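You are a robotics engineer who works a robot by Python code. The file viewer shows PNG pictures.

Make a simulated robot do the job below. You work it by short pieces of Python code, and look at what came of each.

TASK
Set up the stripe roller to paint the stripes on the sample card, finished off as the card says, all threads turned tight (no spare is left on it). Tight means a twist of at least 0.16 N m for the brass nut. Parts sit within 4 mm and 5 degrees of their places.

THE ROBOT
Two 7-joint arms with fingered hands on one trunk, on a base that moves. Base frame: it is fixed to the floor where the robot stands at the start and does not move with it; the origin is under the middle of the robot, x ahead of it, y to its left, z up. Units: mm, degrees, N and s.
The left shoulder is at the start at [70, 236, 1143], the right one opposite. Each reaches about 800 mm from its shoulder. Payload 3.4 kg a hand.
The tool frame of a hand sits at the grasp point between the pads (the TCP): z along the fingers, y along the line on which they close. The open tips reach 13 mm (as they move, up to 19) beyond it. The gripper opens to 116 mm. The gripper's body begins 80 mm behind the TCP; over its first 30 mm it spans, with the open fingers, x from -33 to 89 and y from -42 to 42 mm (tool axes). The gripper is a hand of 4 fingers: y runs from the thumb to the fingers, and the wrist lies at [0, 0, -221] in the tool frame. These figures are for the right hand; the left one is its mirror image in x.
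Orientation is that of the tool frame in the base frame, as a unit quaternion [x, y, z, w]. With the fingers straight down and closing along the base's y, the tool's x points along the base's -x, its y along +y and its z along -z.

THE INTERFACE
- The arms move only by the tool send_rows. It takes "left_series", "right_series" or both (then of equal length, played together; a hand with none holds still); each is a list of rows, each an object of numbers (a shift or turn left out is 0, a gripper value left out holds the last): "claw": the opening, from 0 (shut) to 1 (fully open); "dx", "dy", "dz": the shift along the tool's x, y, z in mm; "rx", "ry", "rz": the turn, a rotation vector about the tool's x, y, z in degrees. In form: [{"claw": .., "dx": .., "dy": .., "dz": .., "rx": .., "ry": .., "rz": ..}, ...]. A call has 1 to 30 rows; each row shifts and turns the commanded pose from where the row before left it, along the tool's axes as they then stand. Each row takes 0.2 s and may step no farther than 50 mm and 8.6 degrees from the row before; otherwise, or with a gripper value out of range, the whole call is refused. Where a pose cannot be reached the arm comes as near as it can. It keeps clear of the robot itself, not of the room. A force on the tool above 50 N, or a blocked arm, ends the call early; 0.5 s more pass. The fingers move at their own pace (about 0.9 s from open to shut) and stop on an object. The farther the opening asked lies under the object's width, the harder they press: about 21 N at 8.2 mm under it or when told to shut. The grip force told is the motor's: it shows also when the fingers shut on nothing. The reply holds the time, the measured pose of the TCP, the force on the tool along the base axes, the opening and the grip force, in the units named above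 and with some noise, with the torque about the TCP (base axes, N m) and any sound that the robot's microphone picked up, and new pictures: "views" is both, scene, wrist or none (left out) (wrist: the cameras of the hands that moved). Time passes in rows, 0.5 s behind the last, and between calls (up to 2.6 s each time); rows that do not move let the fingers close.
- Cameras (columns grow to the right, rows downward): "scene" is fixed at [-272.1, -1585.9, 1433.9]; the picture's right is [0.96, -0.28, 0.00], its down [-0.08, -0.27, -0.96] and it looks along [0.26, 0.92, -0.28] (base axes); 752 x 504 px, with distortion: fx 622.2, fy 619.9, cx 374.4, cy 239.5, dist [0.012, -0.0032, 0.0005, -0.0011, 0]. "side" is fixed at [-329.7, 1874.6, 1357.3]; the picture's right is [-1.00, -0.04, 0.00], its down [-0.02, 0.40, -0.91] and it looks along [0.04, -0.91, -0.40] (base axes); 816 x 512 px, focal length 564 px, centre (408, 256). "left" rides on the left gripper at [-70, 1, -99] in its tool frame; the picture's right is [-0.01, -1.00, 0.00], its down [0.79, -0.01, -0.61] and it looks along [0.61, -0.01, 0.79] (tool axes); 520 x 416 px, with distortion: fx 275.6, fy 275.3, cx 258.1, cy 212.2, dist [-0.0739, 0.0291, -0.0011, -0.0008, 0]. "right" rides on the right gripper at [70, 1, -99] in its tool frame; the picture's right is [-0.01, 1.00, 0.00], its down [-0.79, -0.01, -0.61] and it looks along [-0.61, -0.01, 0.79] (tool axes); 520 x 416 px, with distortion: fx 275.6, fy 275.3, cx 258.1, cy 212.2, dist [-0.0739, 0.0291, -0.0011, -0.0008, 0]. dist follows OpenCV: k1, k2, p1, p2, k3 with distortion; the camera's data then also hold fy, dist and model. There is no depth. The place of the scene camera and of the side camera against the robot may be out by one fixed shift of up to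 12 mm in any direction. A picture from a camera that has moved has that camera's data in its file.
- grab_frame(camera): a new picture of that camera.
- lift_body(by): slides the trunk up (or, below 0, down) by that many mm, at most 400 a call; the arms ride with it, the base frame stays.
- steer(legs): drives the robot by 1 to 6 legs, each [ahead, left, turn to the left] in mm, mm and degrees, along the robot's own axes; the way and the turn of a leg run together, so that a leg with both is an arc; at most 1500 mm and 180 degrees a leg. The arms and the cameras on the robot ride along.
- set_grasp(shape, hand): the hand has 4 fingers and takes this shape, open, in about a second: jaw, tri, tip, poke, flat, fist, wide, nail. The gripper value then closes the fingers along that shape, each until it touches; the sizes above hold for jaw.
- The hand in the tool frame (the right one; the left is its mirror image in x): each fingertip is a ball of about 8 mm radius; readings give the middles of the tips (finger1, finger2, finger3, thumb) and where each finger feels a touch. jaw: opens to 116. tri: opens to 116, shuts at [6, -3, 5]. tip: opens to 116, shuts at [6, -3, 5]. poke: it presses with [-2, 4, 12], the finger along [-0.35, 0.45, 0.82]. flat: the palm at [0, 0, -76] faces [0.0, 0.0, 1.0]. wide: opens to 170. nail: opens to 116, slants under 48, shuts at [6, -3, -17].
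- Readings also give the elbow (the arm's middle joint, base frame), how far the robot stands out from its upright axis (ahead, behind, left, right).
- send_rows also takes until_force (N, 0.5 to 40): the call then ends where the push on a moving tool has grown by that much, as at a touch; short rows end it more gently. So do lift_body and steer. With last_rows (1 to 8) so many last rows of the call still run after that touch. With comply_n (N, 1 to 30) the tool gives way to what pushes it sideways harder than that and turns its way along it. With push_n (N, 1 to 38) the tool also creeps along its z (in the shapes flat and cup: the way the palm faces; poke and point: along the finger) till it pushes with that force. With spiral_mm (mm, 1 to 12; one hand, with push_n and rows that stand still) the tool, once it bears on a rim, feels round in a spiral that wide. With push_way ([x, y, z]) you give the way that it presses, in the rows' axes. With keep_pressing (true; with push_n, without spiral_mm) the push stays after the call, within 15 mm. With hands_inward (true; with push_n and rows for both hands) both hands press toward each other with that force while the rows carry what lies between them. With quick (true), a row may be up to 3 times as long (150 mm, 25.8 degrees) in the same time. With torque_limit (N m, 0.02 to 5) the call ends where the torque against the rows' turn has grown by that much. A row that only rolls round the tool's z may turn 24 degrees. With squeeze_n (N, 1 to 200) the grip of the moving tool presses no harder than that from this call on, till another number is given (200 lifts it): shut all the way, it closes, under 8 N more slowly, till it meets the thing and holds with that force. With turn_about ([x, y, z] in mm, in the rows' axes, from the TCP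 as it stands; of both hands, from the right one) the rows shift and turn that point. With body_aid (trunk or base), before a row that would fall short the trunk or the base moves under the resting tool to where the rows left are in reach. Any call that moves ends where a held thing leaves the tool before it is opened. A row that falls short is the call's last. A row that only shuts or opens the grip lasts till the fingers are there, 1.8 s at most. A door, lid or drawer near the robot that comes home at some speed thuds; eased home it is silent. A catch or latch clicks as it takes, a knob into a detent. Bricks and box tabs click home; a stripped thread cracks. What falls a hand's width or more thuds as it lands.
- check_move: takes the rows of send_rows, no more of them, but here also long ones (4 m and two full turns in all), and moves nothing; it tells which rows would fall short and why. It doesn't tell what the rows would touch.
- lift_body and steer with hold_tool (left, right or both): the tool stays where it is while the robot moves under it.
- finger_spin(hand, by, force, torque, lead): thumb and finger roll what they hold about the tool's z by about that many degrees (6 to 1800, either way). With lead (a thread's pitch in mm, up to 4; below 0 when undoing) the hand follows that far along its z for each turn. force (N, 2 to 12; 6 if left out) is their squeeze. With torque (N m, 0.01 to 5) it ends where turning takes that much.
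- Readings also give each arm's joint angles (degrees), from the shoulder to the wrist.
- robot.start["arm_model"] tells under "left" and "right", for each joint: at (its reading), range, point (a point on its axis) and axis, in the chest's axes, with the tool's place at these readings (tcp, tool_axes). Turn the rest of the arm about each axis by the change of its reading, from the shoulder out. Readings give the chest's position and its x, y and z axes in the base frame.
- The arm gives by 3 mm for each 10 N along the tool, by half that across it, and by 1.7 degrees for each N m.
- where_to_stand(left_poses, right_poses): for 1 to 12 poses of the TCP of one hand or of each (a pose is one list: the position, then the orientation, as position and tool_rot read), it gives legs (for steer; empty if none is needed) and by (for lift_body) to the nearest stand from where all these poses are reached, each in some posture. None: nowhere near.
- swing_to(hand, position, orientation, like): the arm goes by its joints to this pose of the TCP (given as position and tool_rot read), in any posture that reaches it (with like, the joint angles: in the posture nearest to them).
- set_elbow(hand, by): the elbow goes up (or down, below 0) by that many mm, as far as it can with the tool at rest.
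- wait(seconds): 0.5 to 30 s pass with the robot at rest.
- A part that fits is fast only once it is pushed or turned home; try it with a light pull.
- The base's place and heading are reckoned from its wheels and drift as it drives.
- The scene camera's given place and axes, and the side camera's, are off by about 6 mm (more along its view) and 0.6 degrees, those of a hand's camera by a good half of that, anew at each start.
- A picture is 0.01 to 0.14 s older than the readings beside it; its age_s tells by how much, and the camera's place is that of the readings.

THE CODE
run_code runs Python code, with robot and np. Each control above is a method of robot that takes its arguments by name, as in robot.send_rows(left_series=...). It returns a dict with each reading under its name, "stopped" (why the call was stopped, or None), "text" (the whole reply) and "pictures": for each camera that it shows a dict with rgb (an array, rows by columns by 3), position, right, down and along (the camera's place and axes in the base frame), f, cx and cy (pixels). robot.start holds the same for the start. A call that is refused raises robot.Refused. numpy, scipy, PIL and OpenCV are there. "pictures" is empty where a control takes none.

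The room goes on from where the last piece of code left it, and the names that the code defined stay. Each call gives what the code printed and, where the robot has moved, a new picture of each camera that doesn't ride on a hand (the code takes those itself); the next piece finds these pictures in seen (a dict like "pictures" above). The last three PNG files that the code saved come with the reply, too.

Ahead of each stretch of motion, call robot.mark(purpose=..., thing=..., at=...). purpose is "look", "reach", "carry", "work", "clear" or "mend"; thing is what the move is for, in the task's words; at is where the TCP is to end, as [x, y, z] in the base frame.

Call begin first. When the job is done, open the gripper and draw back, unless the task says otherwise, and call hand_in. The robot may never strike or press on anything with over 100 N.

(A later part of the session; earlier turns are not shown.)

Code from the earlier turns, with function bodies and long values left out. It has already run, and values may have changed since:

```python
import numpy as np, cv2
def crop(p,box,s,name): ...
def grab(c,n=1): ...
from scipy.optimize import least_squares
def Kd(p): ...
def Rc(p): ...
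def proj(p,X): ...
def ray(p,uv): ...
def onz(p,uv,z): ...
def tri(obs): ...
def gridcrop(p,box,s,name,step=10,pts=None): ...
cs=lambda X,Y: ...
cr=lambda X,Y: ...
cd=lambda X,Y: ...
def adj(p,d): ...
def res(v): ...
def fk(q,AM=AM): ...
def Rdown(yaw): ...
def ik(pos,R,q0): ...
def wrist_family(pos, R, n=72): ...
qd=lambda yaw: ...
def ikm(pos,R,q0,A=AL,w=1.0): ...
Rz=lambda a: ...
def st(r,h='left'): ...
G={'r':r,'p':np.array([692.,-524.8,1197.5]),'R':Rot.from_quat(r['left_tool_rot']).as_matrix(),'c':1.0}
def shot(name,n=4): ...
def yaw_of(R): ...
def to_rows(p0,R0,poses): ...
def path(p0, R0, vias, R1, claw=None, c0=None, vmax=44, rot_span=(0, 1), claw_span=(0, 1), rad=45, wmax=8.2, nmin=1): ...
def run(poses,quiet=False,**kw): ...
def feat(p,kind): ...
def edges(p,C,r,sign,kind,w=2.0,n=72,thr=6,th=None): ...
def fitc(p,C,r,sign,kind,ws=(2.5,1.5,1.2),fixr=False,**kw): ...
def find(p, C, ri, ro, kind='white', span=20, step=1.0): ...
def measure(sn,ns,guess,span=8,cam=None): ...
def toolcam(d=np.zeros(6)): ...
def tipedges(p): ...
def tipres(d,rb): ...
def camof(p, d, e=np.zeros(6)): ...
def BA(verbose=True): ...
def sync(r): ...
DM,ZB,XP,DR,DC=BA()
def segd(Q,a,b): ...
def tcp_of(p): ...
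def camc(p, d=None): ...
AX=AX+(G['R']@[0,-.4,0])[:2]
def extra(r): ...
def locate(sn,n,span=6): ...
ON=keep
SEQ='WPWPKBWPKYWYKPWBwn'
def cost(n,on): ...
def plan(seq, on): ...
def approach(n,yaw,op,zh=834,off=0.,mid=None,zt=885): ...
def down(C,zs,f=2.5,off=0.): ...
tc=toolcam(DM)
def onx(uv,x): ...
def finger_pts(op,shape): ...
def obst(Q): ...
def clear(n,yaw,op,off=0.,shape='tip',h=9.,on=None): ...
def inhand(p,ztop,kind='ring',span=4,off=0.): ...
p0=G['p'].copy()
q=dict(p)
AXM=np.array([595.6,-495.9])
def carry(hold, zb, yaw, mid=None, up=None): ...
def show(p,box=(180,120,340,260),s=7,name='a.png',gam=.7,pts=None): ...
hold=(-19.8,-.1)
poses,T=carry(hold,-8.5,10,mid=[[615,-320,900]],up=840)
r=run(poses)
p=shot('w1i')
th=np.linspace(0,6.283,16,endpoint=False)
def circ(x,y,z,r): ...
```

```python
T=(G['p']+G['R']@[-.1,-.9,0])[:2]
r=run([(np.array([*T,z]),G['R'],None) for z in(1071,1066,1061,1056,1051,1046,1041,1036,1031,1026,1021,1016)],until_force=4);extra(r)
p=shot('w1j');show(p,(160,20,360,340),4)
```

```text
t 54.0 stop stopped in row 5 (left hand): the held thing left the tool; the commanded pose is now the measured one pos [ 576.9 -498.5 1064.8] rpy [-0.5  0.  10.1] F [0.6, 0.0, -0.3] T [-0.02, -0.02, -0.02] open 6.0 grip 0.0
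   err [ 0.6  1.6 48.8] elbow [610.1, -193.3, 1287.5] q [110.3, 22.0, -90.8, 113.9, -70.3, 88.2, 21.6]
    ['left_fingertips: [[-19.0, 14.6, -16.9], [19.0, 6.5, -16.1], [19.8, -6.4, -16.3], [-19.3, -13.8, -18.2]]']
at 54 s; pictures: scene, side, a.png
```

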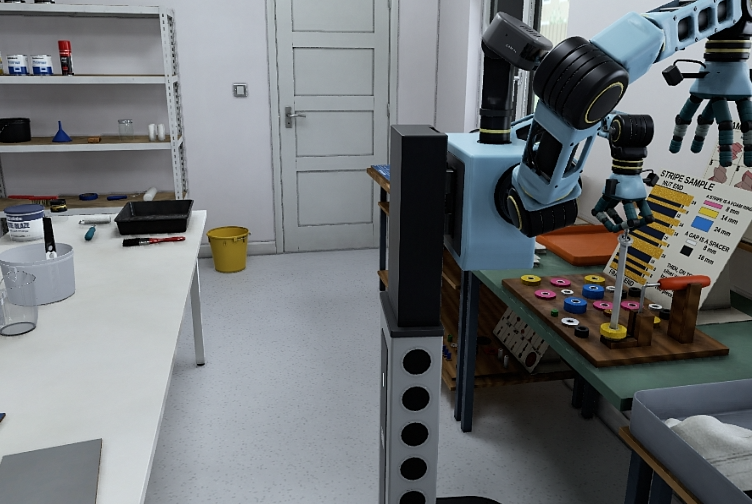

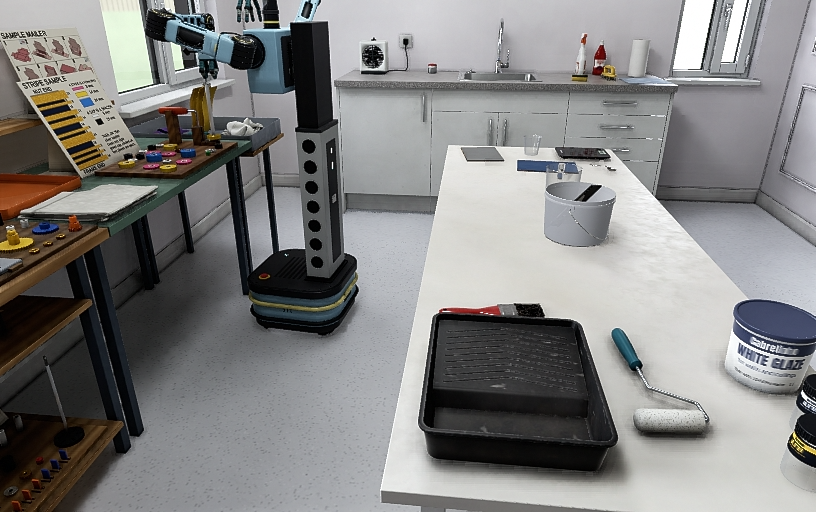

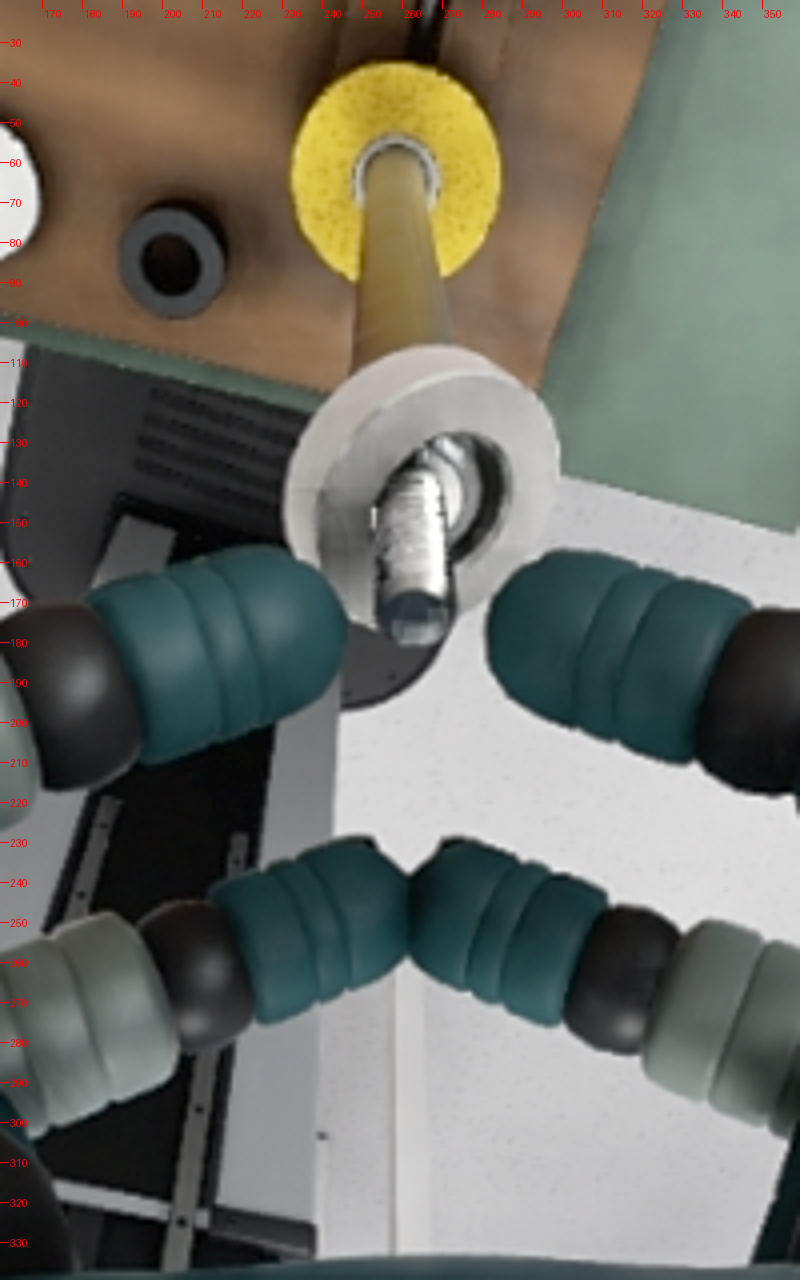

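```python
G['p']=np.array([576.6,-498.8,1064.8])
robot.mark(purpose='mend',thing='white spacer',at=[576.6,-498.8,1064.8])
r=run([(G['p'],G['R'],44/116)]);extra(r)
p=shot('w1k');show(p,(160,20,360,280),5)
S=grab('scene',4);gridcrop(S,(590,200,660,270),12,'b.png')
S=grab('side',4);gridcrop(S,(185,60,225,100),20,'c.png')
```

```text
t 55.0 stop None pos [ 577.  -498.6 1064.9] rpy [-0.5  0.  10.1] F [-0.8, 0.0, 0.3] T [0.0, 0.04, -0.02] open 44.2 grip 0.1
   err [0.4 0.2 0.1] elbow [610.1, -193.3, 1287.5] q [110.3, 22.0, -90.8, 113.8, -70.2, 88.3, 21.6]
    ['left_fingertips: [[-19.9, 27.0, -15.8], [19.0, 26.9, -14.5], [18.6, -26.8, -15.7], [-19.1, -26.8, -14.9]]']
at 55 s; pictures: scene, side, a.png, b.png, c.png
```

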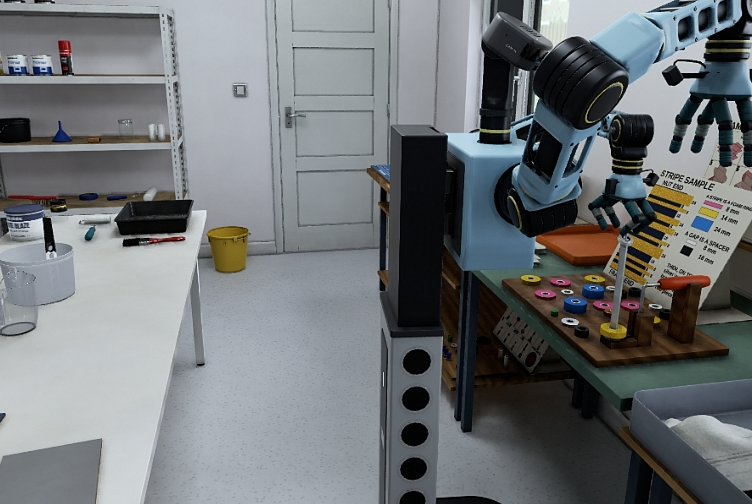

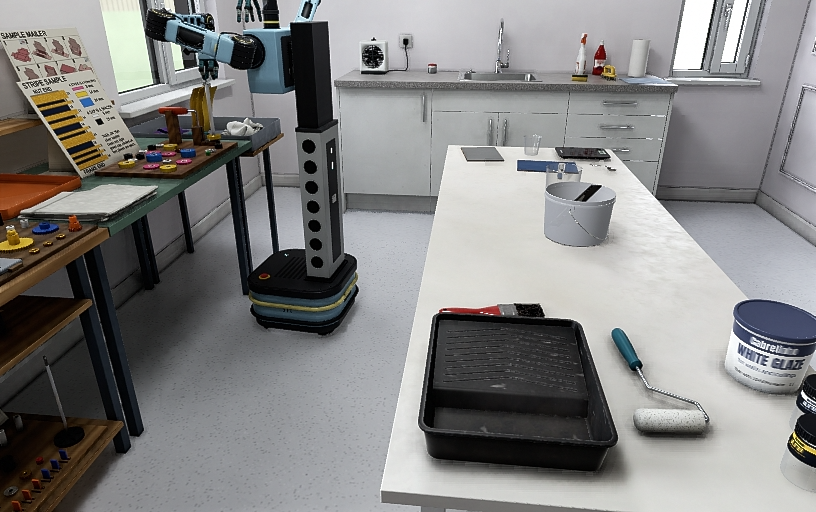

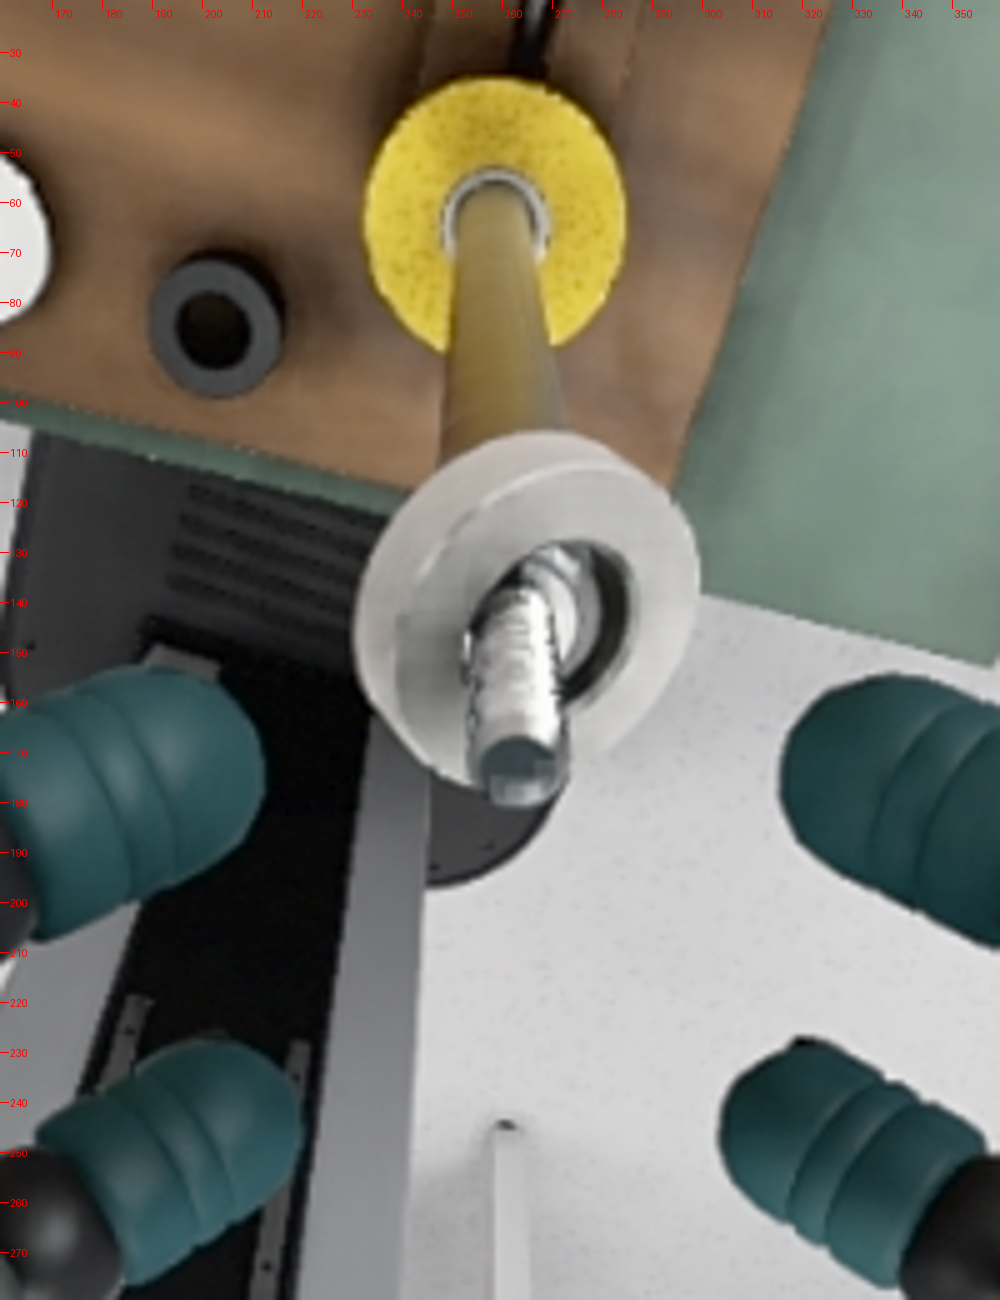

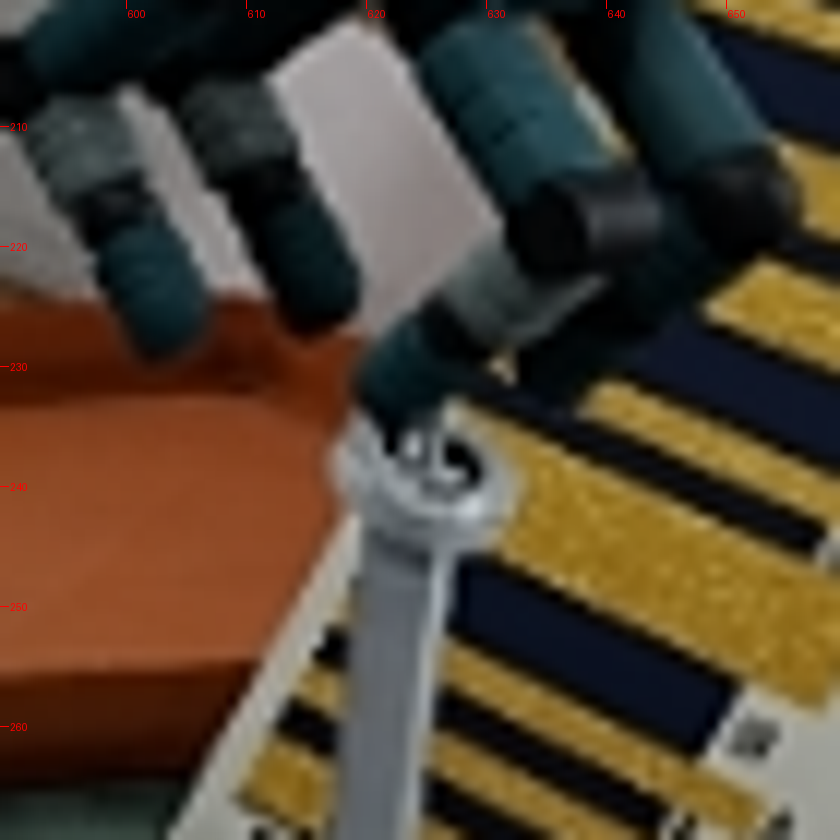

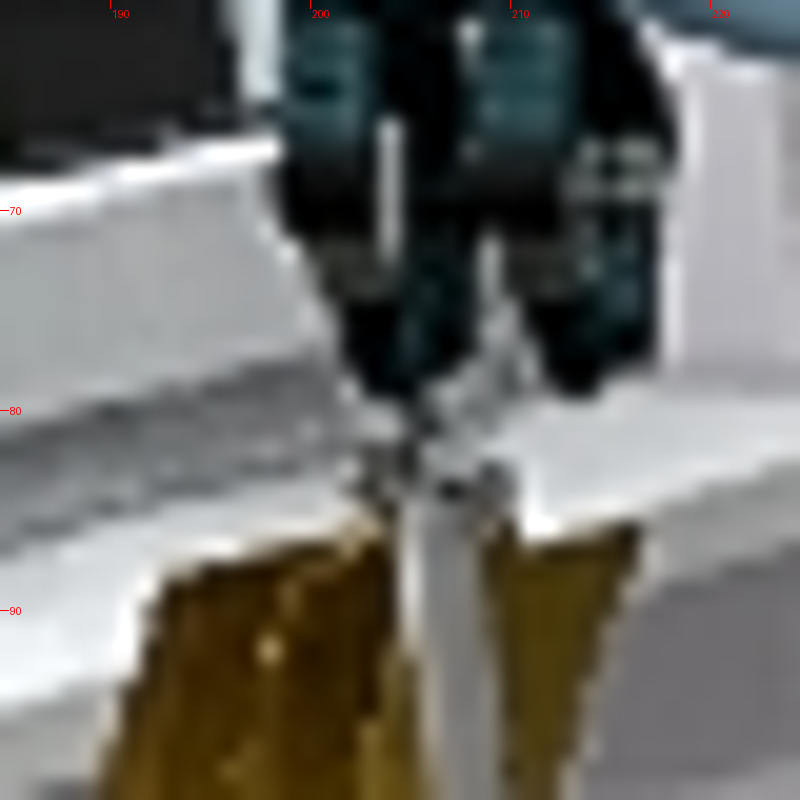

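```python
cc=lambda L:np.array([(160+x/5-.5,20+y/5-.5) for x,y in L])
ein=cc([(572,538),(636,600),(615,677),(568,712),(464,650),(478,600),(520,560)]);eout=cc([(570,467),(660,497),(700,590),(395,660),(425,560),(490,497),(415,750)]);ebot=cc([(353,620),(380,530),(450,462),(545,430)])
def f(v):
    n=np.array([v[3],v[4],-1.]);n/=np.linalg.norm(n);r=[]
    for e,rad,h in((ein,8.6,0),(eout,15.4,0),(ebot,15.6,-8)):
        C=v[:3]+n*h;d=ray(tc,e);t=((C-tc['position'])@n)/(d@n);Q=tc['position']+d*t[:,None];r+=list(np.linalg.norm(Q-C,axis=1)-rad)
    return r
s=least_squares(f,[-19,-2,11,.1,-.4]);print(s.x.round(2),np.round(s.fun,2),np.degrees(np.arctan(np.hypot(*s.x[3:]))))
print('stud top',onz(tc,(263,173.3),1064.9-1078))
```

```text
[-18.33  -3.59  11.97   0.05  -0.49] [ 0.53  0.1   0.25 -0.24  0.02  0.26  0.01 -0.12 -0.31  0.04 -0.34  0.01
 -0.16  0.32  0.11  0.08 -0.3   0.12] 26.029168692771556
stud top [[-19.2675695   -0.09358687 -13.1       ]]
at 55 s; pictures: none, as the robot has not moved
```

```python
p0=G['p'].copy();R=G['R'];Z=lambda z,y=0:np.array([*(p0+R@[0,y,0])[:2],z])
robot.mark(purpose='mend',thing='white spacer',at=[576.6,-498.8,1025])
poses=[(Z(1058,-1.2),R,None),(Z(1046,-2),R,None),(Z(1034,-2),R,None),(Z(1024,-2),R,None),(Z(1019,-1.5),R,None),(Z(1018,-.5),R,32/116),(Z(1019,0),R,23/116),(Z(1021.5,0),R,23/116),(Z(1023.5,0),R,23/116),(Z(1025,0),R,23/116)]
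r=run(poses);extra(r)
p=shot('w1l');show(p,(160,20,360,300),4)
S=grab('scene',4);gridcrop(S,(590,210,660,280),12,'b.png')
```

```text
t 57.5 stop None pos [ 577.5 -499.1 1025.1] rpy [-0.5  0.  10.1] F [0.4, -0.4, -0.8] T [0.02, -0.02, -0.01] open 22.7 grip 0.0
   err [ 0.9 -0.3  0.1] elbow [616.4, -194.4, 1265.5] q [106.8, 21.9, -94.6, 115.8, -75.5, 84.5, 22.8]
    ['left_fingertips: [[-18.8, 19.9, -17.3], [20.0, 20.6, -17.1], [20.5, -19.8, -16.3], [-18.2, -19.9, -16.2]]', 'left_touch: [-, -, -, [-19.2, -11.7, -18.5]]']
at 58 s; pictures: scene, side, a.png, b.png
```

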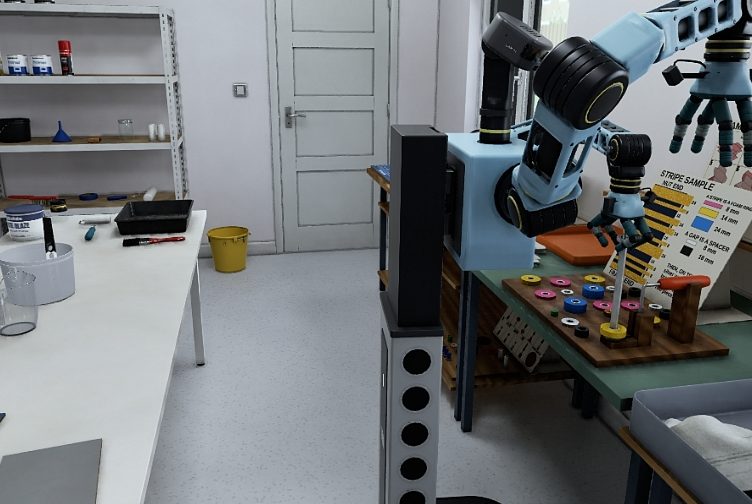

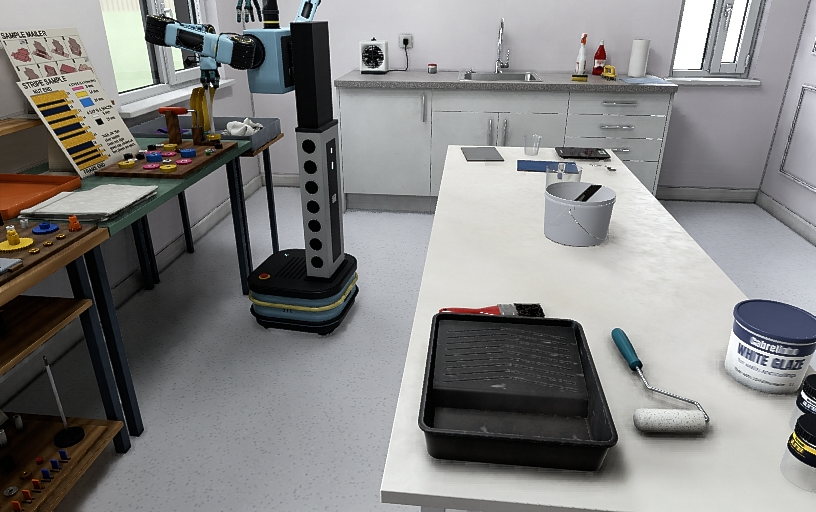

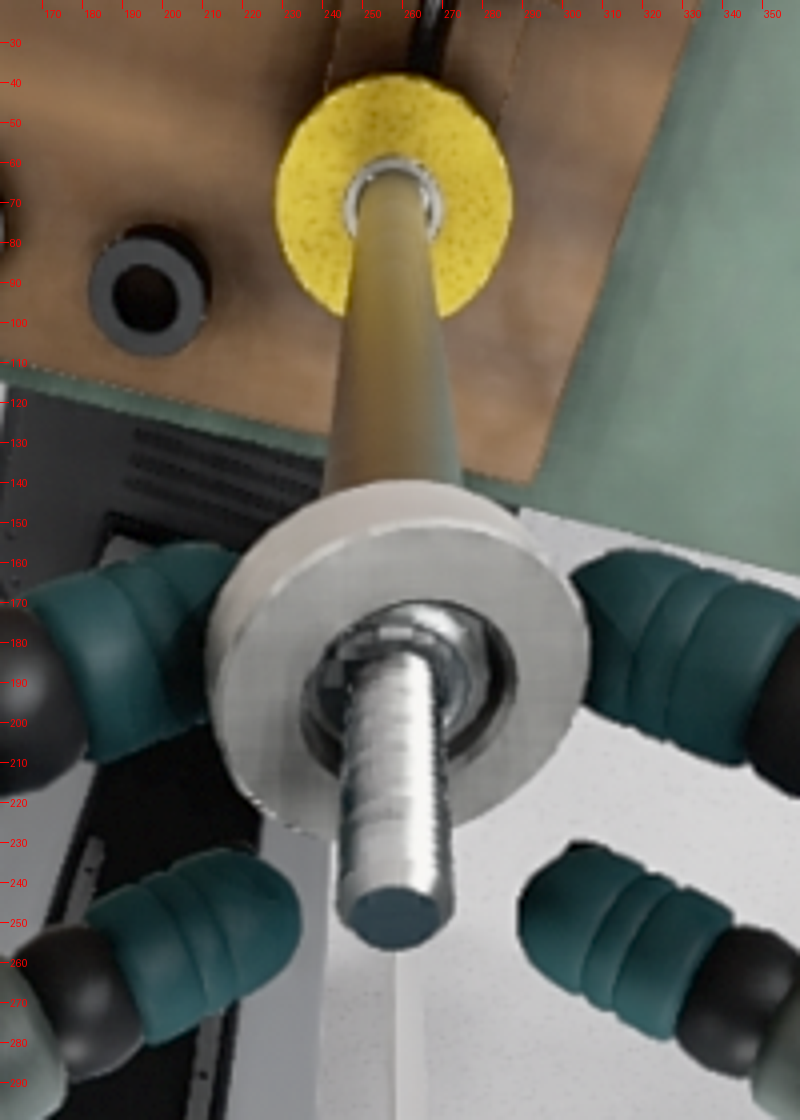

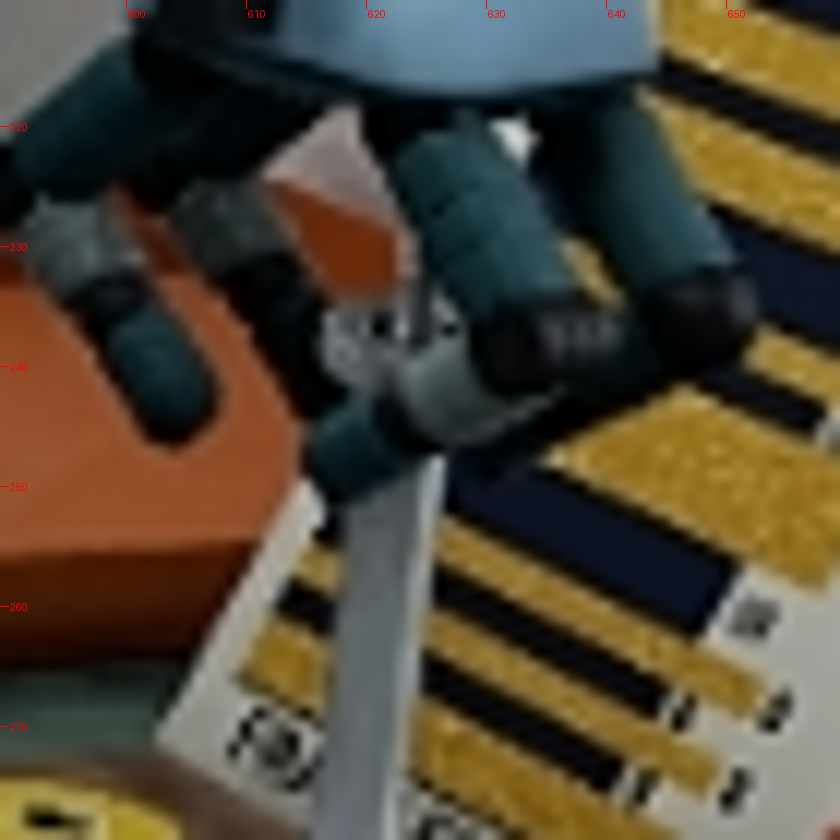

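```python
def fit3(ein,eout,ebot,x0):
    def f(v):
        n=np.array([v[3],v[4],-1.]);n/=np.linalg.norm(n);r=[]
        for e,rad,h in((ein,8.8,0),(eout,15.4,0),(ebot,15.6,-8)):
            C=v[:3]+n*h;d=ray(tc,e);t=((C-tc['position'])@n)/(d@n);Q=tc['position']+d*t[:,None];r+=list(np.linalg.norm(Q-C,axis=1)-rad)
        return r
    s=least_squares(f,x0);print(s.x.round(2),np.round(np.std(s.fun),2),np.degrees(np.arctan(np.hypot(*s.x[3:]))))
cc=lambda L:np.array([(160+x/4-.5,20+y/4-.5) for x,y in L])
fit3(cc([(425,599),(490,620),(519,675),(490,742),(300,710),(330,640)]),cc([(430,523),(540,560),(590,660),(540,775),(218,680),(270,575),(260,800)]),cc([(400,479),(300,512),(225,585),(480,497)]),[-19,0,-28,0,-.2])
r=run([(Z(1027,0),R,None),(Z(1028.5,0),R,None)]);extra(r)
p=shot('w1m');show(p,(160,20,360,300),4)
```

```text
[-19.67   0.58 -27.25  -0.04  -0.18] 0.25 10.663802141112809
t 58.4 stop None pos [ 576.7 -499.3 1027.7] rpy [-0.3  0.  10.1] F [-0.7, -0.6, 0.1] T [0.04, -0.01, 0.03] open 23.8 grip 0.0
   err [ 0.1 -0.5 -0.8] elbow [613.2, -196.3, 1269.6] q [107.0, 21.9, -94.3, 115.8, -75.1, 84.8, 22.9]
    ['left_fingertips: [[-18.8, 19.9, -17.3], [19.2, 20.1, -18.2], [18.6, -20.3, -18.0], [-19.2, -20.7, -17.8]]', 'left_touch: [-, -, -, [-20.4, -13.4, -19.5]]']
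at 59 s; pictures: scene, side, a.png
```

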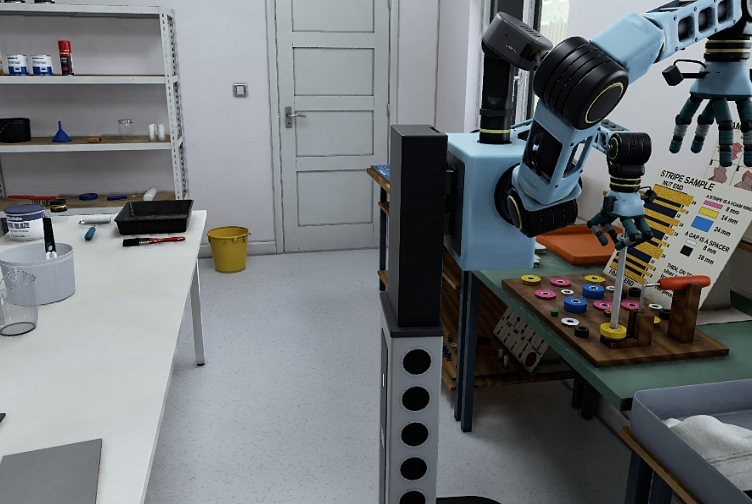

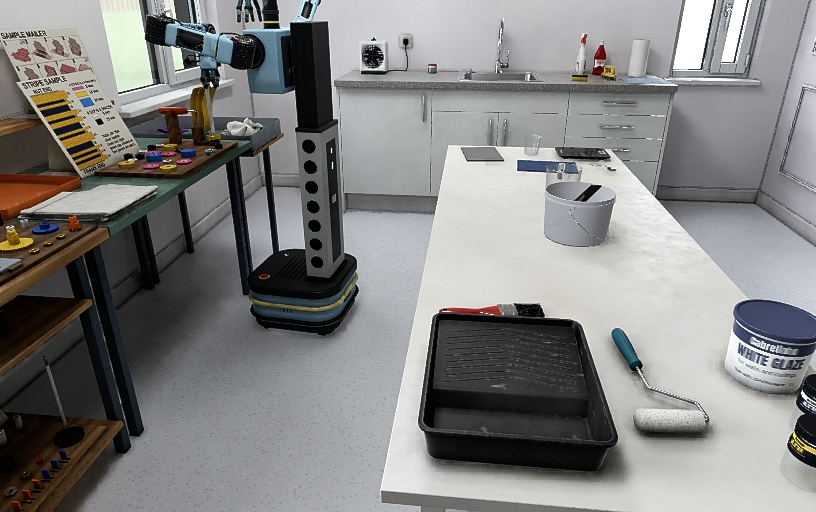

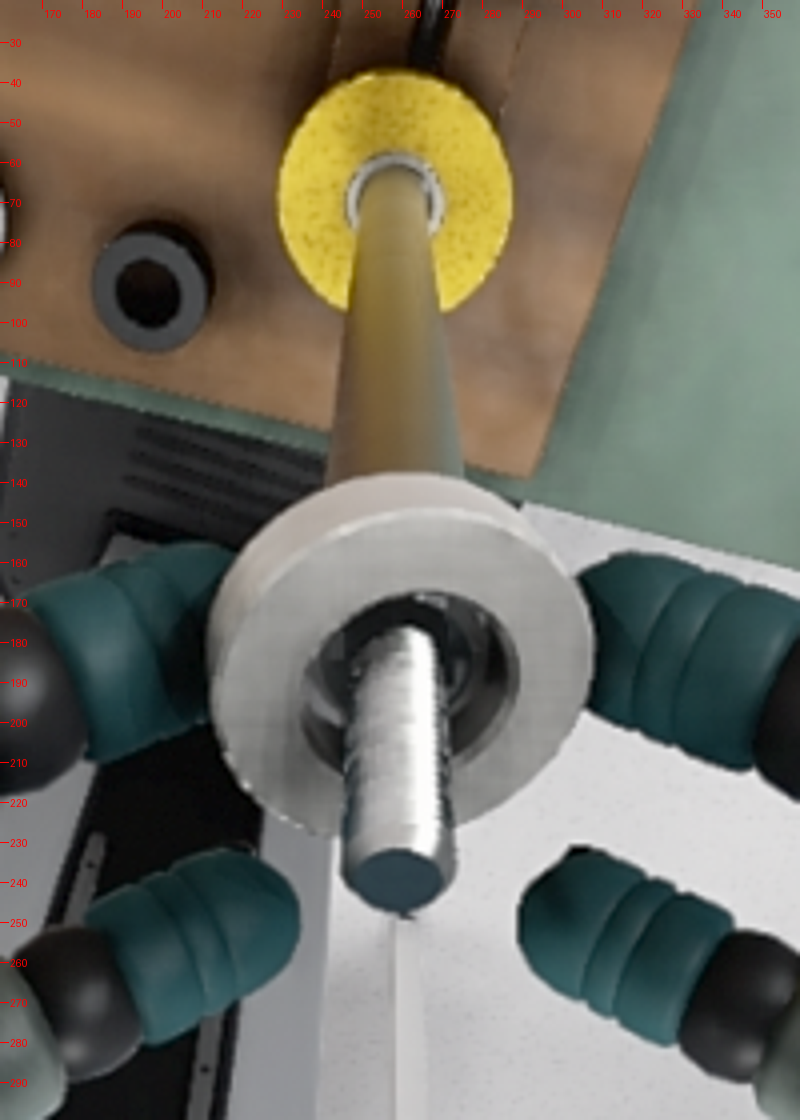

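```python
r=run([(Z(1025,.2),R,None),(Z(1020,.2),R,None),(Z(1015,.2),R,None)]);extra(r)
p=shot('w1n');show(p,(160,20,360,300),4)
```

```text
t 59.6 stop None pos [ 576.6 -498.  1015.9] rpy [-0.3  0.  10.1] F [-0.2, 0.2, 0.2] T [-0.02, -0.02, 0.01] open 24.0 grip 0.1
   err [0.  0.6 0.9] elbow [619.4, -193.2, 1263.0] q [105.9, 21.8, -95.5, 116.3, -76.7, 83.7, 23.3]
    ['left_fingertips: [[-18.8, 19.9, -17.3], [19.2, 20.1, -18.2], [18.6, -20.3, -18.0], [-19.2, -20.7, -17.8]]']
at 60 s; pictures: scene, side, a.png
```

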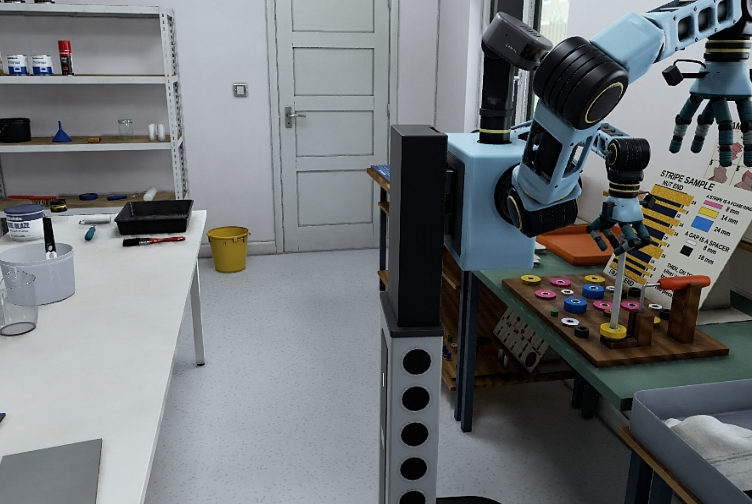

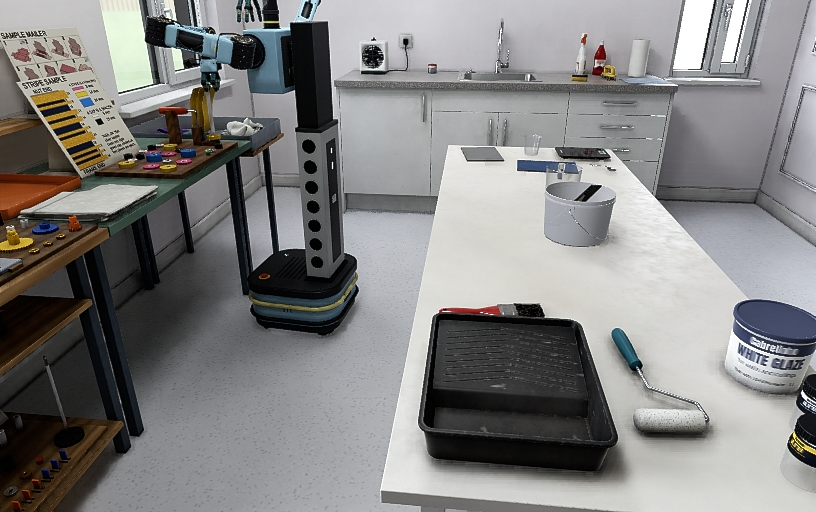

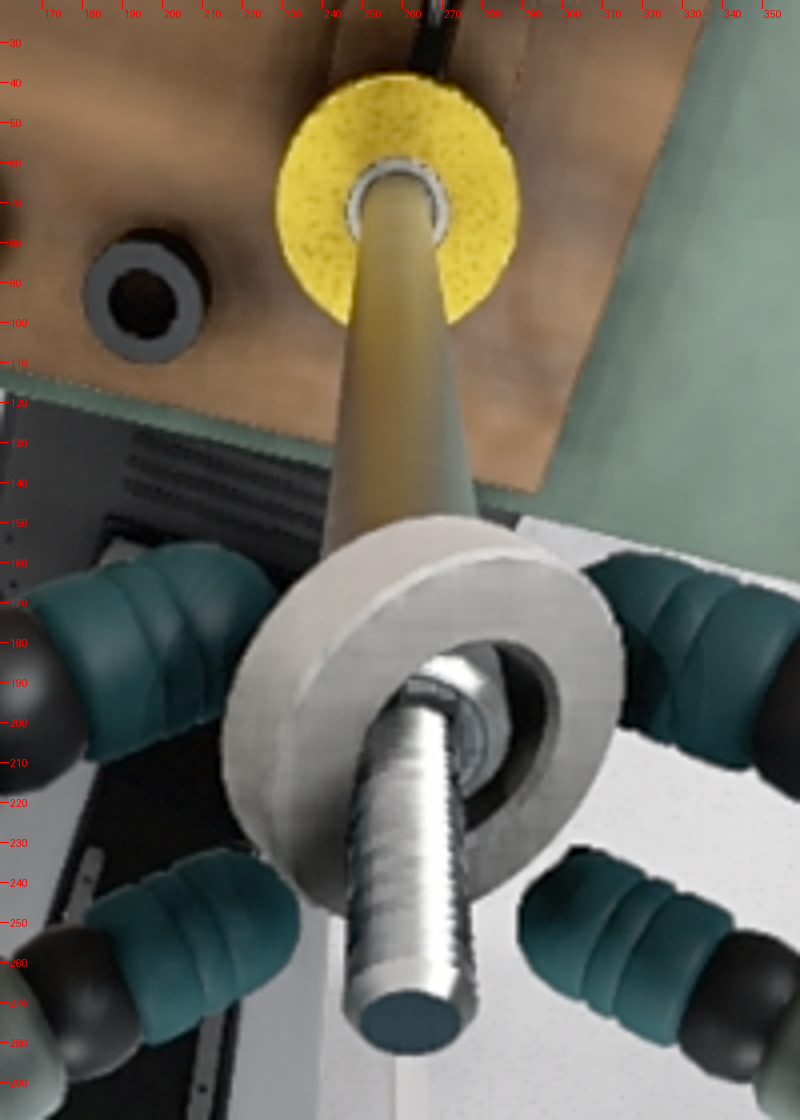

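```python
r=run([(Z(1015,2.5),R,34/116),(Z(1017,4.8),R,34/116),(Z(1020,5.0),R,34/116),(Z(1022.5,5.2),R,34/116),(Z(1024,5.2),R,34/116)]);extra(r)
p=shot('w1o');show(p,(160,20,380,300),4)
```

```text
t 60.9 stop None pos [ 575.9 -494.2 1022.5] rpy [-0.5 -0.1 10.2] F [1.0, 0.3, -0.2] T [0.0, 0.02, -0.01] open 34.6 grip 0.1
   err [ 0.2 -0.5 -1.5] elbow [612.6, -188.6, 1261.6] q [106.6, 23.0, -94.6, 117.1, -75.7, 84.5, 23.0]
    ['left_fingertips: [[-18.9, 25.4, -16.8], [18.9, 24.8, -16.3], [18.6, -25.3, -16.5], [-18.7, -24.9, -17.0]]', 'left_touch: [-, -, -, [-20.6, -18.2, -18.8]]']
at 61 s; pictures: scene, side, a.png
```

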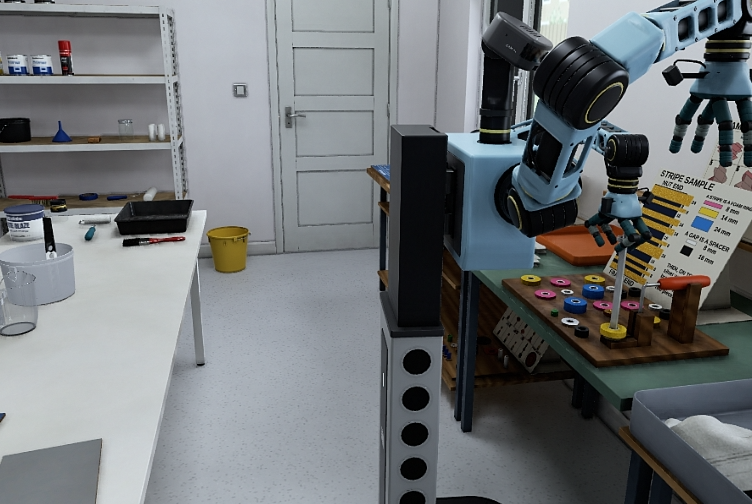

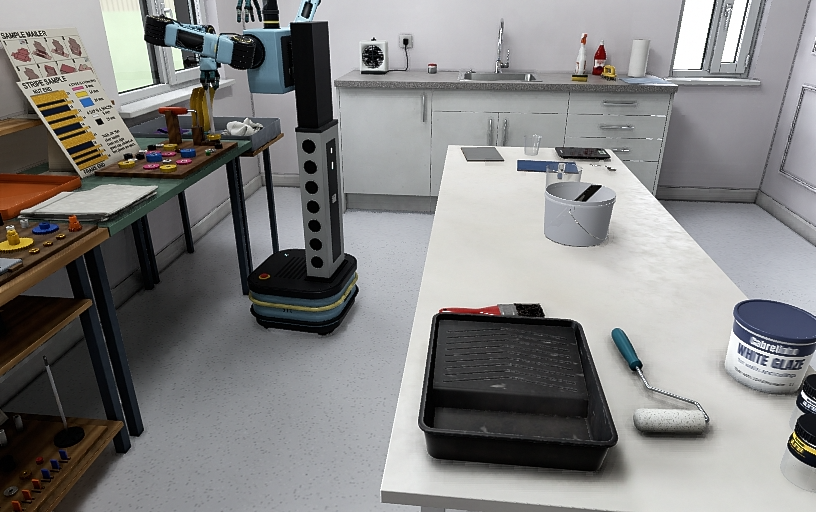

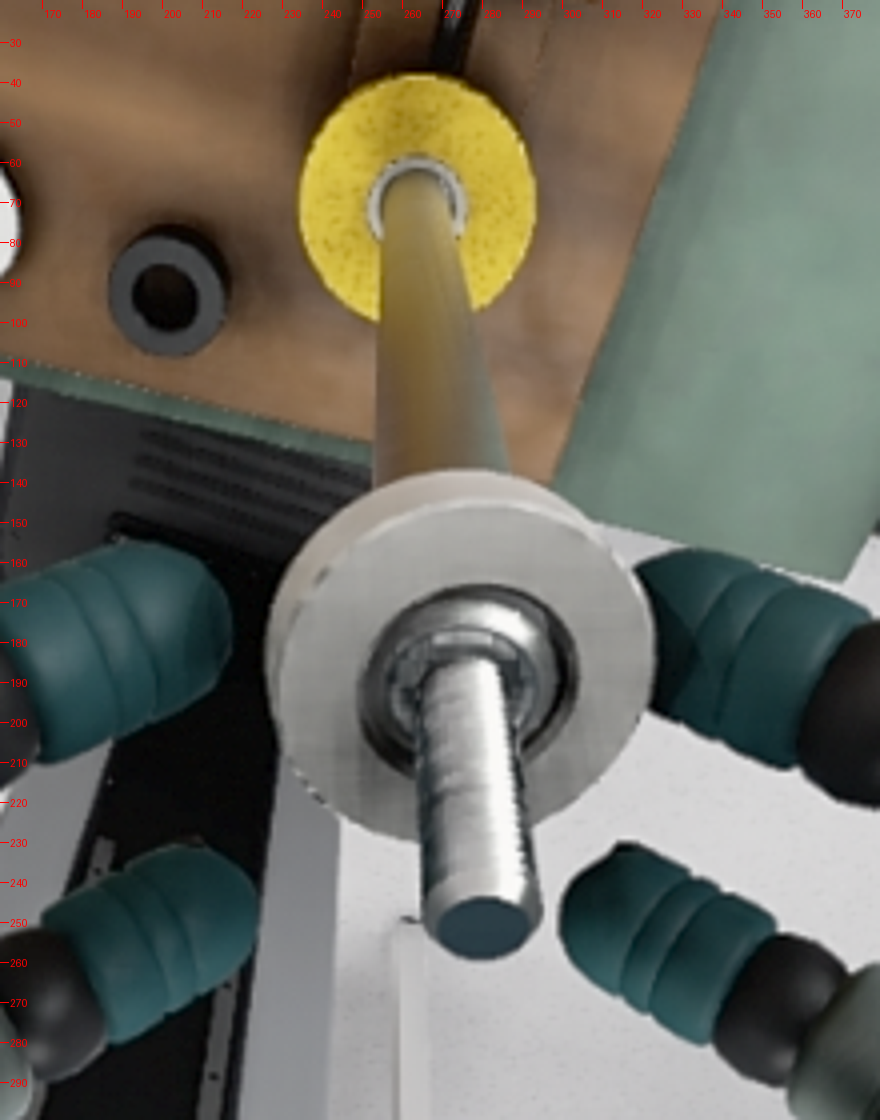

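```python
fit3(cc([(475,583),(548,612),(581,675),(548,742),(358,705),(390,622)]),cc([(475,502),(590,535),(655,650),(600,770),(280,690),(330,570),(330,805)]),cc([(460,469),(360,500),(285,580),(540,485)]),[-19,-4,-26,0,-.1])
robot.mark(purpose='clear',thing='white spacer',at=[576.6,-498.8,1023])
r=run([(Z(1023,2),R,46/116),(Z(1023,0),R,46/116)]);extra(r)
p=shot('w1p');show(p,(160,20,380,300),4)
S=grab('scene',3);gridcrop(S,(570,220,680,360),7,'b.png')
```

```text
[-20.89  -4.32 -27.57  -0.1   -0.15] 0.23 10.38083983208586
t 61.8 stop None pos [ 576.9 -499.  1022.2] rpy [-0.5  0.  10.2] F [0.0, 0.3, 0.2] T [0.0, -0.03, 0.02] open 46.4 grip 0.1
   err [ 0.3 -0.2 -0.8] elbow [619.0, -193.0, 1265.3] q [106.5, 21.9, -94.6, 116.0, -75.8, 84.5, 23.0]
    ['left_fingertips: [[-19.5, 28.0, -13.5], [19.1, 28.3, -13.4], [18.8, -28.0, -14.0], [-19.2, -28.3, -14.4]]', 'heard: thud']
at 62 s; pictures: scene, side, a.png, b.png
```

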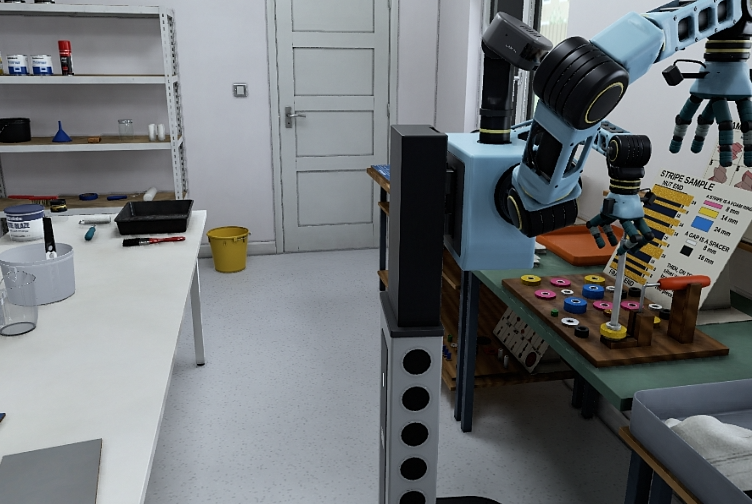

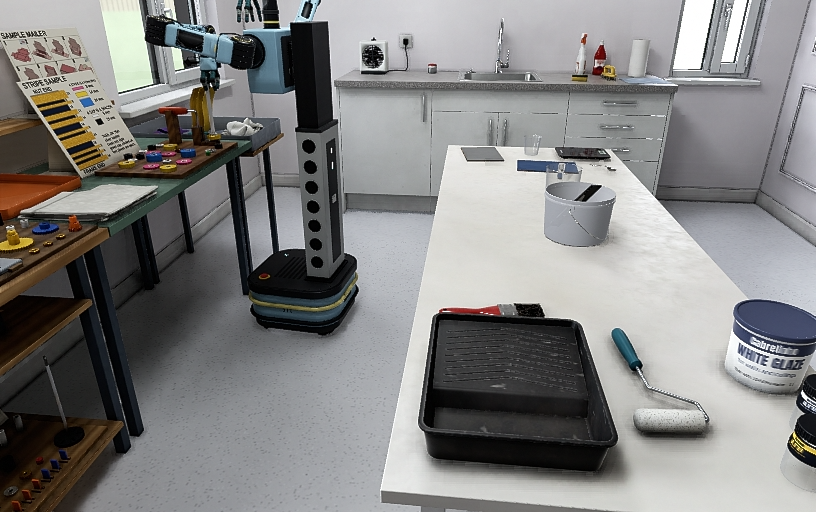

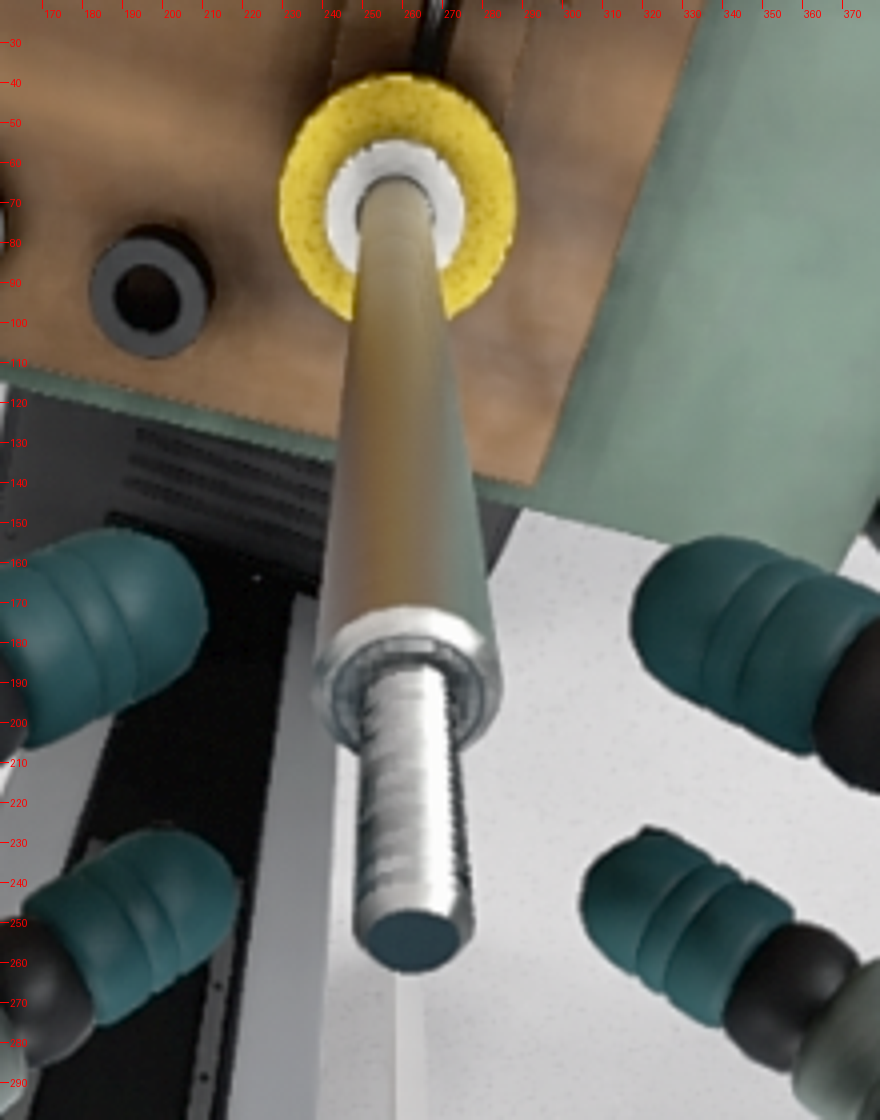

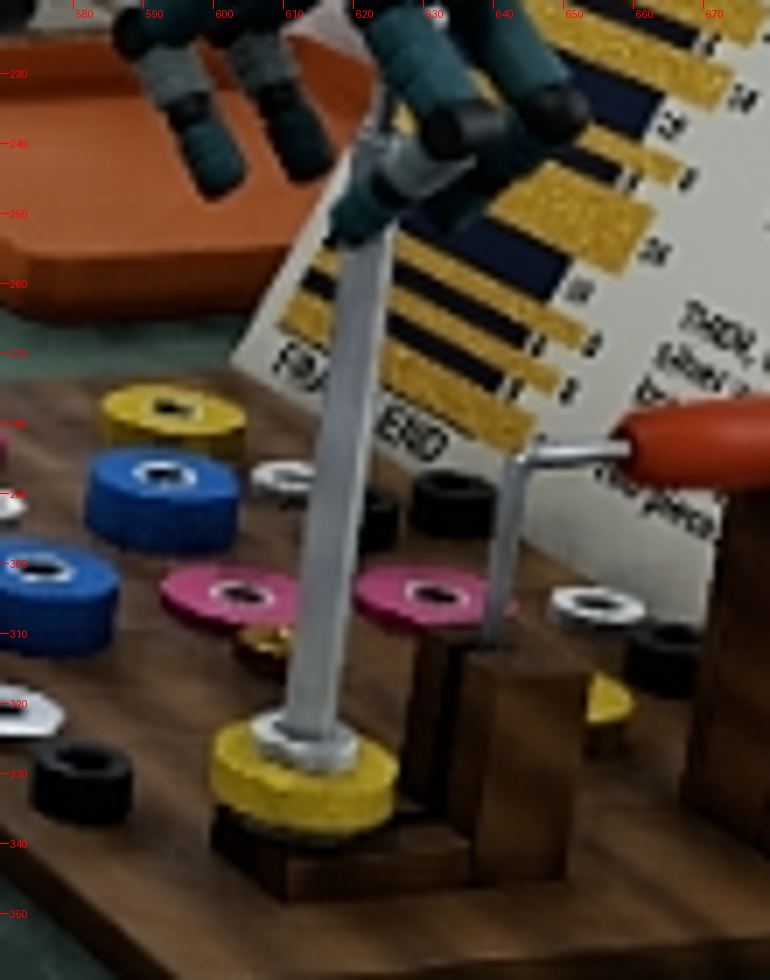

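```python
ON.discard('W1');G['p']=np.array([576.7,-498.9,1022.5])
print('stud top',onz(tc,(263,254.8),1022.5-1078)); 
for z in(-54,-55,-56,-57):print(z,np.linalg.norm(np.diff(onz(tc,[(248,249),(278.2,249)],z+1.5),axis=0)),onz(tc,(263,254.8),z))
for z in(-24,-25,-26):print(z,np.linalg.norm(np.diff(onz(tc,[(238,191),(285.3,191)],z),axis=0)),onz(tc,(261.6,191),z))
GR={'Y':(57,0,10),'P':(62,-19,8.5),'B':(57,0,12),'W':(39,-19,8.5),'K':(26,0,10),'w':(48,-19,8.5),'n':(36,-19,9)}
YAWS=np.arange(-60,151,5);TAB={};BOD={}
for n in sorted(ON-{'cap'}):
    op,off,h=GR[n[0]]
    for m in ON-{n}:
        if np.linalg.norm(XP[n][:2]-XP[m][:2])<135:
            v=[clear(n,y,op,off,h=h,on={m}) for y in YAWS];TAB[n,m]=np.array([a[0][0] for a in v]);BOD[n]=np.array([a[1][0] for a in v])
def cost(n,on):
    c=np.min([TAB[n,m] for m in on if (n,m) in TAB]+[np.full(len(YAWS),30.)],axis=0);b=BOD[n]
    k=np.maximum(0,7-c)**2+np.maximum(0,18-b)**2*.4+np.abs(YAWS-50)/12+np.maximum(0,YAWS-120)*.2;i=int(np.argmin(k));return k[i]+np.linalg.norm(XP[n][:2]-AX)/100,int(YAWS[i]),float(c[i]),float(b[i])
PL=plan(SEQ[1:],ON);print(PL[0]);[print(x) for x in PL[1]]
```

```text
stud top [[-20.92948952   0.65776318 -55.5       ]]
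-54 7.6647775640121685 [[-19.34108603   0.60328679 -54.        ]]
-55 7.509606014220451 [[-20.40002169   0.63960438 -55.        ]]
-56 7.354434464428734 [[-21.45895736   0.67592198 -56.        ]]
-57 7.199262914637017 [[-22.51789302   0.71223958 -57.        ]]
-24 15.986148759902994 [[-18.66118824   0.55662377 -24.        ]]
-25 15.7809232067974 [[-19.32102294   0.57955337 -25.        ]]
-26 15.575697653691808 [[-19.98085765   0.60248297 -26.        ]]
441.79589369565497
('P1', 50, 12.8, 199.7)
('W2', 30, 7.9, 202.1)
('P3', -5, -2.6, 106.5)
('K2', -5, 5.5, 169.9)
('B2', 50, 20.6, 196.3)
('W3', 60, 6.3, 213.0)
('P4', 35, 8.3, 79.7)
('K4', 60, 5.9, 46.6)
('Y4', 70, 9.0, 18.3)
('W4', 50, 30.0, 84.3)
('Y1', 50, 7.2, 321.0)
('K3', 50, 30.0, 193.8)
('P2', 50, 30.0, 281.5)
('W5', -60, 30.0, -7.6)
('B1', 50, 24.7, 115.5)
('washer', 0, 4.2, 35.0)
('nut', 50, 30.0, 56.8)
at 62 s; pictures: none, as the robot has not moved
```

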